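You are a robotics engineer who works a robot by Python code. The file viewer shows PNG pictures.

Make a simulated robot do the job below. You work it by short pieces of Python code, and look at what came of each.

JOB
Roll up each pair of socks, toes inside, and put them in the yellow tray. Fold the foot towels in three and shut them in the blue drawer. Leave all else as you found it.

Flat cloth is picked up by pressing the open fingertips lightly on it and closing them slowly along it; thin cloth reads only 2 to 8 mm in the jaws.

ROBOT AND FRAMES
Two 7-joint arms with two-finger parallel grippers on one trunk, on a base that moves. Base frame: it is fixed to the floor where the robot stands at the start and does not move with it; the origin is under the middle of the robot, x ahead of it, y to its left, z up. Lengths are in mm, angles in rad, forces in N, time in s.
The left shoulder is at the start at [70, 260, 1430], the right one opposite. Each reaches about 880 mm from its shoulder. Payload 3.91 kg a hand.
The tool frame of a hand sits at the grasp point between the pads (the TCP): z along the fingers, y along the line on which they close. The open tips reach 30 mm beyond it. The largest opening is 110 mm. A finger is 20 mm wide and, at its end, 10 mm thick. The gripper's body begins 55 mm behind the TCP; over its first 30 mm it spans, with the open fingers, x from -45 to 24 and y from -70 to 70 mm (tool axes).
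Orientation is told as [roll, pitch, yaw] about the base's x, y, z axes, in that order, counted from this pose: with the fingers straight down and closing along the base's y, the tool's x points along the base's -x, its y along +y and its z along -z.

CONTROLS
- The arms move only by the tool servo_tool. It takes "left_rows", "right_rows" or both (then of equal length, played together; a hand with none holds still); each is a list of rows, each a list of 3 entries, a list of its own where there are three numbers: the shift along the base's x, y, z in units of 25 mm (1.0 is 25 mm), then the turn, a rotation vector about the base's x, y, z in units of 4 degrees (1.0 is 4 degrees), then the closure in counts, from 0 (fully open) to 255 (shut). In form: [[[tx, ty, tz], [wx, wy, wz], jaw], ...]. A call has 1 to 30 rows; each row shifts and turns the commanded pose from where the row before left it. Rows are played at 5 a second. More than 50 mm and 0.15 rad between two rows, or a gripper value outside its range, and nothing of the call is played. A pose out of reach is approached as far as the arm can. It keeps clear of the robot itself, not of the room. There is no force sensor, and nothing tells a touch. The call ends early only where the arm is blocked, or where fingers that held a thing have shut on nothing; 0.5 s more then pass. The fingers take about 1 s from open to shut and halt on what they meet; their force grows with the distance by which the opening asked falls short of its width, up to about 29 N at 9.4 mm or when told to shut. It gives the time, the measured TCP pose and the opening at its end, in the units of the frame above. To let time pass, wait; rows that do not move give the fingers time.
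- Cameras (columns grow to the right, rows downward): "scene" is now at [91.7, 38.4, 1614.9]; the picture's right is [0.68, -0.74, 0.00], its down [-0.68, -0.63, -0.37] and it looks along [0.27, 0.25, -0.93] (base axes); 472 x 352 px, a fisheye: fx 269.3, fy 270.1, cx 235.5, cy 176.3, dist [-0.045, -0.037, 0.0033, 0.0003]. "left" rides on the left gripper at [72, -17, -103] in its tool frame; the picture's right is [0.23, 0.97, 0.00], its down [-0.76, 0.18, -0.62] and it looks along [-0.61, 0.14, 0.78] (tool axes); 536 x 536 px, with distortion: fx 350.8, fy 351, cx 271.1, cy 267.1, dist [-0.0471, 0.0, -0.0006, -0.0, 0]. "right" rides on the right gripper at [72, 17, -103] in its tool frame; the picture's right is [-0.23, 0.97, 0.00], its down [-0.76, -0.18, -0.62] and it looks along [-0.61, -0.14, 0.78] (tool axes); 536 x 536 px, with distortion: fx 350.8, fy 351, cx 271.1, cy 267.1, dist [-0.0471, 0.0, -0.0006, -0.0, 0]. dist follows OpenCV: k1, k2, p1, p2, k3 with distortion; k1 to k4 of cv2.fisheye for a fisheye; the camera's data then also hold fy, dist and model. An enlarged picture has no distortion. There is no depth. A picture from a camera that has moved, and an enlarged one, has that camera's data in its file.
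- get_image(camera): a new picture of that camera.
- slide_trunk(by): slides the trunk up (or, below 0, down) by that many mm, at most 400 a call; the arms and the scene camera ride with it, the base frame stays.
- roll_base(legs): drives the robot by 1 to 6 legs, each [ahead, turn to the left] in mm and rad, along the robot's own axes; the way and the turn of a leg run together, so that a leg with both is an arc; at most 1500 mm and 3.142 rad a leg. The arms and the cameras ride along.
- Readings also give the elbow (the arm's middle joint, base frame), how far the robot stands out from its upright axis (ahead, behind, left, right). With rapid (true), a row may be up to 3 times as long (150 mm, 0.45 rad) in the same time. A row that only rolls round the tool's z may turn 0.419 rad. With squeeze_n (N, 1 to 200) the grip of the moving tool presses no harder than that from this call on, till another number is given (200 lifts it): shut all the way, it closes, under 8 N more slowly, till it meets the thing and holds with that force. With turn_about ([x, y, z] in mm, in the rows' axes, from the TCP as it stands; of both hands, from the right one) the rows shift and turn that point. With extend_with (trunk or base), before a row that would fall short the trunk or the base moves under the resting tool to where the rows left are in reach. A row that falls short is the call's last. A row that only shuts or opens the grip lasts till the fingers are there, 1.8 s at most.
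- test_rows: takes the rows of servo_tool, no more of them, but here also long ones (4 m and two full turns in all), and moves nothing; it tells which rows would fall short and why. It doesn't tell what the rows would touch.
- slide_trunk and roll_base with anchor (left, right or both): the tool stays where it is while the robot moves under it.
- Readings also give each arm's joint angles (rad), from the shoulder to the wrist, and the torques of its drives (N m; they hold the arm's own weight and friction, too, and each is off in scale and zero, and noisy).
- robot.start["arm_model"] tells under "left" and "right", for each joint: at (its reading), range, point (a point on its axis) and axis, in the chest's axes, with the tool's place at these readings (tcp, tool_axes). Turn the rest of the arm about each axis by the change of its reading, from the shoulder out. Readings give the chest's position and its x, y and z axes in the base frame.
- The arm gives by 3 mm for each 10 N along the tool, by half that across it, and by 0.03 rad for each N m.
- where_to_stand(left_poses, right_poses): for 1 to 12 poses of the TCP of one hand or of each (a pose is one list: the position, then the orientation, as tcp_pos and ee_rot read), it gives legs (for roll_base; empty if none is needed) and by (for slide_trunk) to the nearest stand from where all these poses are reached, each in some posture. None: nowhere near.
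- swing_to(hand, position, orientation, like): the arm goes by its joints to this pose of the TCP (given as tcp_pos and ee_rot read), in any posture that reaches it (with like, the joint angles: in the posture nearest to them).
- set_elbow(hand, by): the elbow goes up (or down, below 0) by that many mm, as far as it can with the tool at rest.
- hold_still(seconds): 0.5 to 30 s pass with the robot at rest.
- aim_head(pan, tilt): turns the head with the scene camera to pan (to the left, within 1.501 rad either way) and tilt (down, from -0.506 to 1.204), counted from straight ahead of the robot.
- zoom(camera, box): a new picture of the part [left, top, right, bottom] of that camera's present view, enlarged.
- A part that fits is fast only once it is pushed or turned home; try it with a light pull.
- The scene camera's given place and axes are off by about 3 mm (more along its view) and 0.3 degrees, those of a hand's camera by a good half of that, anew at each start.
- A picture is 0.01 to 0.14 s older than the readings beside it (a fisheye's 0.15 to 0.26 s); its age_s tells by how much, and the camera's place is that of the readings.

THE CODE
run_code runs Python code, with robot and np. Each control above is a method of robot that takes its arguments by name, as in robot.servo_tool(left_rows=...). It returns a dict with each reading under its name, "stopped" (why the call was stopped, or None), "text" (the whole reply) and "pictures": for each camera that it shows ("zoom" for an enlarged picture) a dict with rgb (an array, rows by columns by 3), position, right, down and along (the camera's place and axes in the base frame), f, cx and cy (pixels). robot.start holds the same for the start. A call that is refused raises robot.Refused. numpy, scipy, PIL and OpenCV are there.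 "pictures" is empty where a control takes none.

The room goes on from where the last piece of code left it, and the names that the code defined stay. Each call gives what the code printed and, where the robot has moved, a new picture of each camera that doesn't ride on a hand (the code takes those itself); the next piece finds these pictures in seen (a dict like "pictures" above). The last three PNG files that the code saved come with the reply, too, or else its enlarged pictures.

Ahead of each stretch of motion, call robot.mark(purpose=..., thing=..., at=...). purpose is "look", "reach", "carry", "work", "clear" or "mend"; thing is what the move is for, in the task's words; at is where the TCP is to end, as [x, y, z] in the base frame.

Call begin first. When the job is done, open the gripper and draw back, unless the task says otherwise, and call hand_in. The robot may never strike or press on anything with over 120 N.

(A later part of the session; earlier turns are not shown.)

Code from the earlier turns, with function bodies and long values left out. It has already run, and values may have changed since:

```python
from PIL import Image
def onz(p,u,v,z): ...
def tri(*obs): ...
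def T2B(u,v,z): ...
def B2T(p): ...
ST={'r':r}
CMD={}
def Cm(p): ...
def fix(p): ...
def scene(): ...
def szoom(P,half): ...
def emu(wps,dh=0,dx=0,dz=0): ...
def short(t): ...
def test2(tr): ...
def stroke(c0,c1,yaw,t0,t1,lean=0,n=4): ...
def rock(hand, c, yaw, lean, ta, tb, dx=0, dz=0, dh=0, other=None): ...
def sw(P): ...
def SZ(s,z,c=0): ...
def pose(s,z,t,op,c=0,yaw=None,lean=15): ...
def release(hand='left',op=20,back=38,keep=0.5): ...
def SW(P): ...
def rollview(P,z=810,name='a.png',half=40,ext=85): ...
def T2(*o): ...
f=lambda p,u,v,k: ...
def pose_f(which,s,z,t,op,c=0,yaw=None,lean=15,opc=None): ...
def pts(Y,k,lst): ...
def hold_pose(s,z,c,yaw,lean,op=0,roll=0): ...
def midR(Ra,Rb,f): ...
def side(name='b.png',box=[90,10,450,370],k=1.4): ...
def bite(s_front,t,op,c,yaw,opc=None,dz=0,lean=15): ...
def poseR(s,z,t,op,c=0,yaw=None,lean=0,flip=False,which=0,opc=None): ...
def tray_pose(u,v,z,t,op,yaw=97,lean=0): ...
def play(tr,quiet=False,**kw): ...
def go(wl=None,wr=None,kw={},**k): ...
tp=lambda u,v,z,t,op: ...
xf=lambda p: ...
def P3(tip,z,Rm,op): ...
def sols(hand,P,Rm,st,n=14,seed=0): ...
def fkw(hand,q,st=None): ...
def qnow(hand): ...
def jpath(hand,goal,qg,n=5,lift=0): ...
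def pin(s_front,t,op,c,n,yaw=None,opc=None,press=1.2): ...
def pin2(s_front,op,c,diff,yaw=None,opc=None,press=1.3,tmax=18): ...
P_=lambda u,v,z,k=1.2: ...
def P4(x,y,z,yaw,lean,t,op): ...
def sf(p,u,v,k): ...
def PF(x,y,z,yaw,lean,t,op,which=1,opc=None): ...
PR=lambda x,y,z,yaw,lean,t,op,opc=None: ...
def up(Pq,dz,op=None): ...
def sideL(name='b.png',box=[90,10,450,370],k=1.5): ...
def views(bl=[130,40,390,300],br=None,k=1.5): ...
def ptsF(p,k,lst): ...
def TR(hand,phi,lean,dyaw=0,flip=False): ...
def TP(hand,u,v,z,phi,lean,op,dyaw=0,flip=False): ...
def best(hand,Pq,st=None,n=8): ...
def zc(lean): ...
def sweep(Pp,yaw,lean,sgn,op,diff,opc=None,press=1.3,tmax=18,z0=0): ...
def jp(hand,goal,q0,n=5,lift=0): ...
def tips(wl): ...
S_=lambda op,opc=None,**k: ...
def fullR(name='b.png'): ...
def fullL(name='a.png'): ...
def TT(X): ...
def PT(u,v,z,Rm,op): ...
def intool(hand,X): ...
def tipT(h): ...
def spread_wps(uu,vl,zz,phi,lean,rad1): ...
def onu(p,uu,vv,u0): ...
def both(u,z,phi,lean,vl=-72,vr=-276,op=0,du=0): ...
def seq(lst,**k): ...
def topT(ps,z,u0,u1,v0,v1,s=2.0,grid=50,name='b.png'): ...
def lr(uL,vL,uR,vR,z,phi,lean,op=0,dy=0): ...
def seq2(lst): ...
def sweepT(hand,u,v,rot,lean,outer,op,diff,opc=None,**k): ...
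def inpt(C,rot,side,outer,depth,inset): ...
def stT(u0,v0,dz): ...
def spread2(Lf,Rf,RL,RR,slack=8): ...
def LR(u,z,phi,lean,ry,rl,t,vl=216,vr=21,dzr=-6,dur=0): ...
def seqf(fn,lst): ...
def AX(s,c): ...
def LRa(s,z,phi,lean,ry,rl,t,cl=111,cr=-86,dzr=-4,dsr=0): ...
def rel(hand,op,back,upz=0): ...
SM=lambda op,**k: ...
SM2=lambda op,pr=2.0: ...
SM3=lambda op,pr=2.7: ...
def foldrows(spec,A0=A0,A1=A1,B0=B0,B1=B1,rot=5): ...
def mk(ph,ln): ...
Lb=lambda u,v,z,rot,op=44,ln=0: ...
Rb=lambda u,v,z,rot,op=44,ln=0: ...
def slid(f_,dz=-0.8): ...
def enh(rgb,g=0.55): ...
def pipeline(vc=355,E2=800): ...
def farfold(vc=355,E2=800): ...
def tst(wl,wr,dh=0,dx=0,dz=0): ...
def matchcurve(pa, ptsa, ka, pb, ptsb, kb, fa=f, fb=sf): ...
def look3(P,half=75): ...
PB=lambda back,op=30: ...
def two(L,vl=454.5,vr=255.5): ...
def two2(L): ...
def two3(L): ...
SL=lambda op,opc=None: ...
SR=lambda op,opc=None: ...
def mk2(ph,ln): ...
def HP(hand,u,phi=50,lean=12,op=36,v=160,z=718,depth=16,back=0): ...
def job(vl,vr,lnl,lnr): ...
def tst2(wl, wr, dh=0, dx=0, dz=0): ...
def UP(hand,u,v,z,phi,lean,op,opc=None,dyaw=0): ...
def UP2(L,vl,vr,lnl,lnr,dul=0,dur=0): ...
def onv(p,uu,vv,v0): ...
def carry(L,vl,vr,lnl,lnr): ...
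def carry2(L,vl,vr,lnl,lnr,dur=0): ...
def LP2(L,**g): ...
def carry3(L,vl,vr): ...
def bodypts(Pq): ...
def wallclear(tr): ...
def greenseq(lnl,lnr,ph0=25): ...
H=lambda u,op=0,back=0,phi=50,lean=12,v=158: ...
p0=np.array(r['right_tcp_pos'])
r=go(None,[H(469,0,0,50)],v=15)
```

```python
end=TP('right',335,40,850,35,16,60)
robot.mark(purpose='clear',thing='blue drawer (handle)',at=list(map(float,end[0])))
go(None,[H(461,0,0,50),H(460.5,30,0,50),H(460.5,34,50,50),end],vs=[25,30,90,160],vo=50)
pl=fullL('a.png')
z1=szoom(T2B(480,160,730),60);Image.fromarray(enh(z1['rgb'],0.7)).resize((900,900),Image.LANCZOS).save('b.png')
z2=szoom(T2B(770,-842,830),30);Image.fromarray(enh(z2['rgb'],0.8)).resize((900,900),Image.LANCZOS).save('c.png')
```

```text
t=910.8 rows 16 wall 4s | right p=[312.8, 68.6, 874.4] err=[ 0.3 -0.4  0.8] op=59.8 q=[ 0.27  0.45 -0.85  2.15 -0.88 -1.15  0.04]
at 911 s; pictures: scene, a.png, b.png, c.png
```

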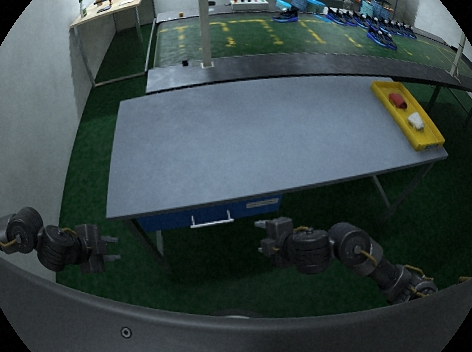

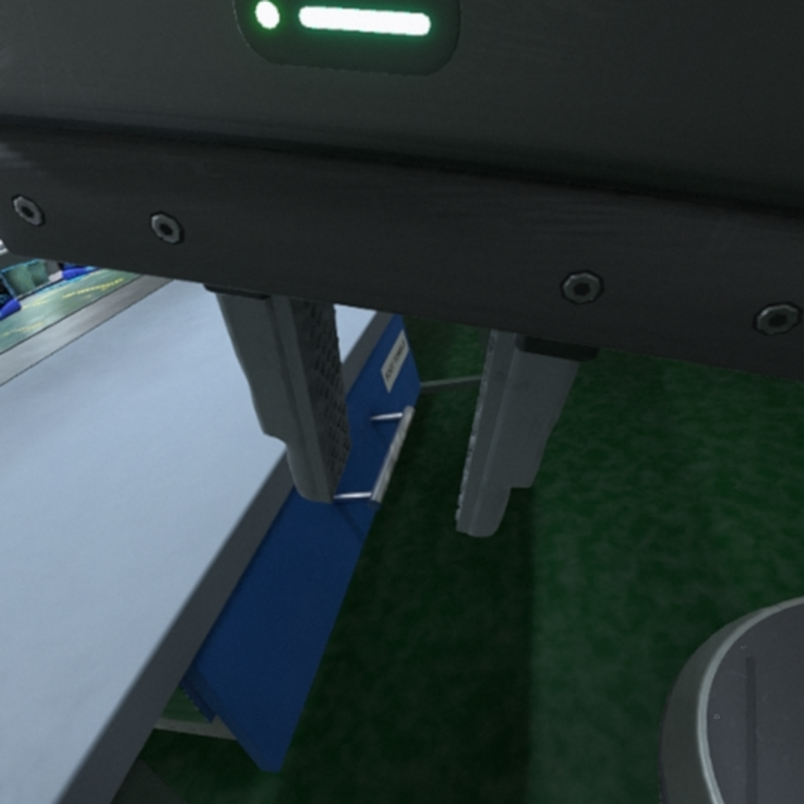

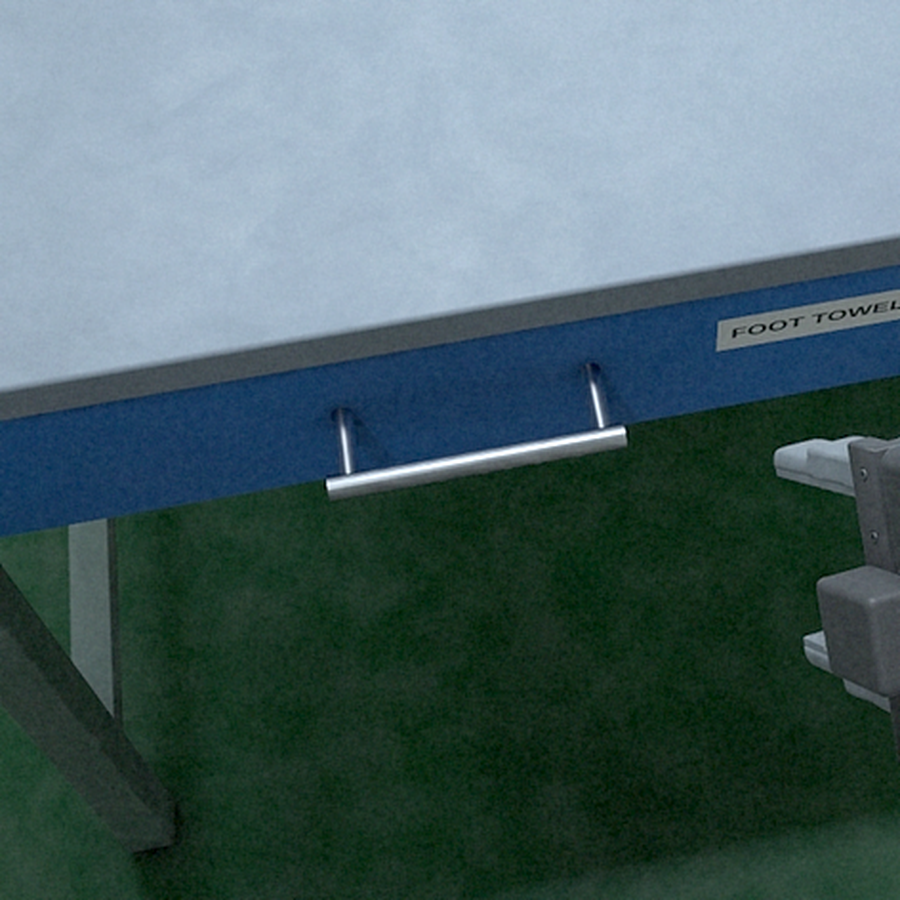

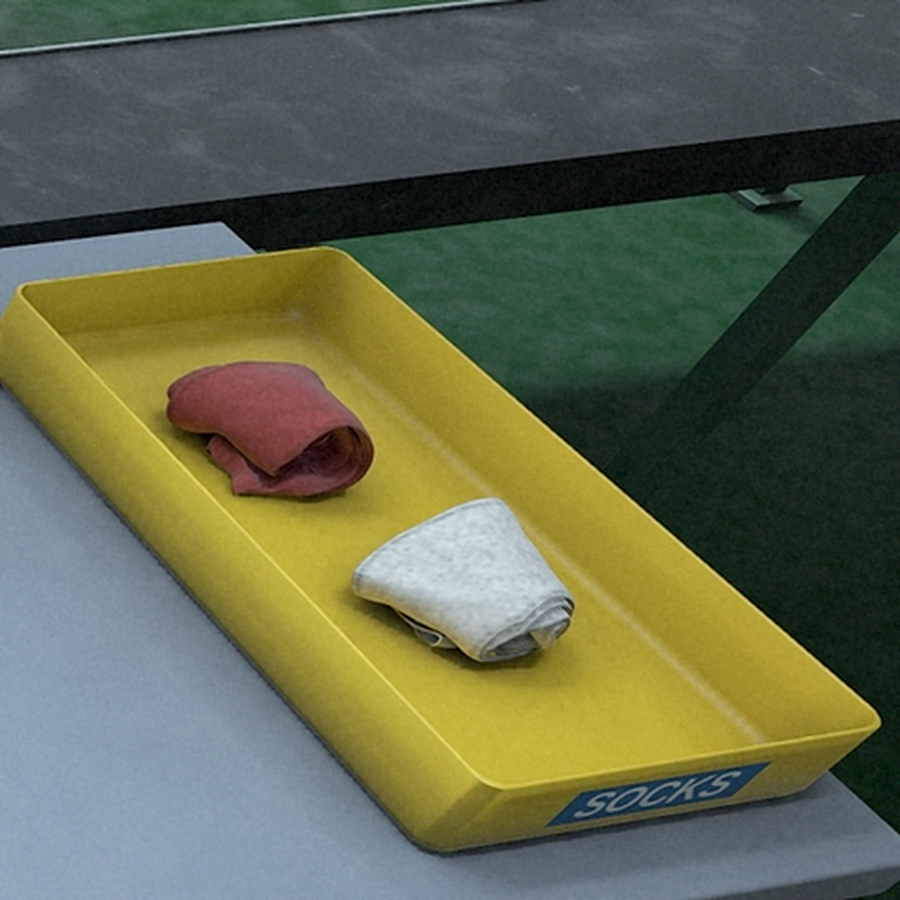

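```python
kz=900/z1['rgb'].shape[1]
for a,b in [((327,489),(375,500)),((627,436),(410,410))]:
    X,e=tri(f(z1,*a,kz),sf(pl,*b,1.5));print(np.round(B2T(X),1),e,np.round(B2T(onz(*f(z1,*a,kz),717)),1))
z3=szoom(T2B(845,-842,825),12);Image.fromarray(enh(z3['rgb'],0.7)).resize((800,800),Image.LANCZOS).save('a.png')
z4=szoom(T2B(700,-842,825),12);Image.fromarray(z4['rgb']).resize((800,800),Image.LANCZOS).save('b.png')
print(ST['r']['left_opening'],ST['r']['right_opening'],tipT('left'),tipT('right'))
```

```text
[457.5 228.8 720.8] [1.0, 1.0] [460.4 229.3 717. ]
[458.4  87.7 716.2] [1.1, 1.1] [459.2  87.8 717. ]
33.4 59.8 [345. 420. 890.] [335.  40. 850.]
at 911 s; pictures: a.png, b.png
```

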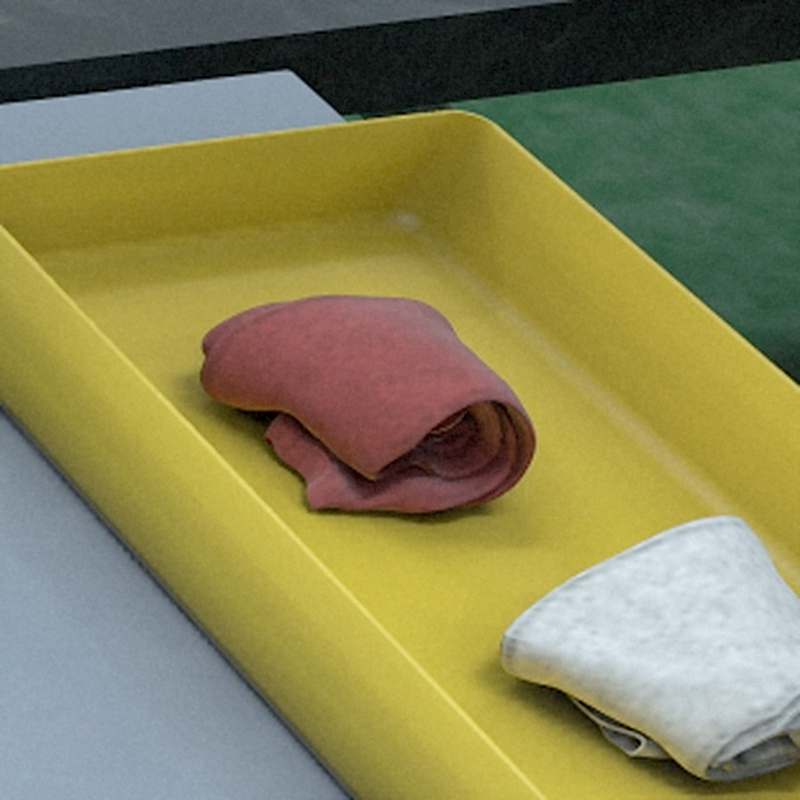

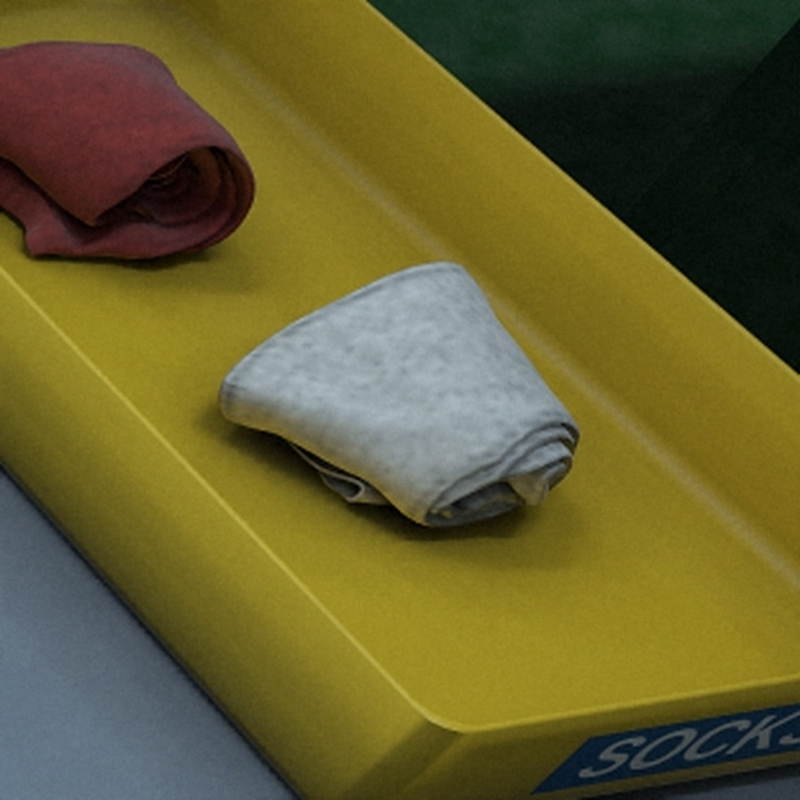

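Request:
hand_in()

```text
Handed in.
```

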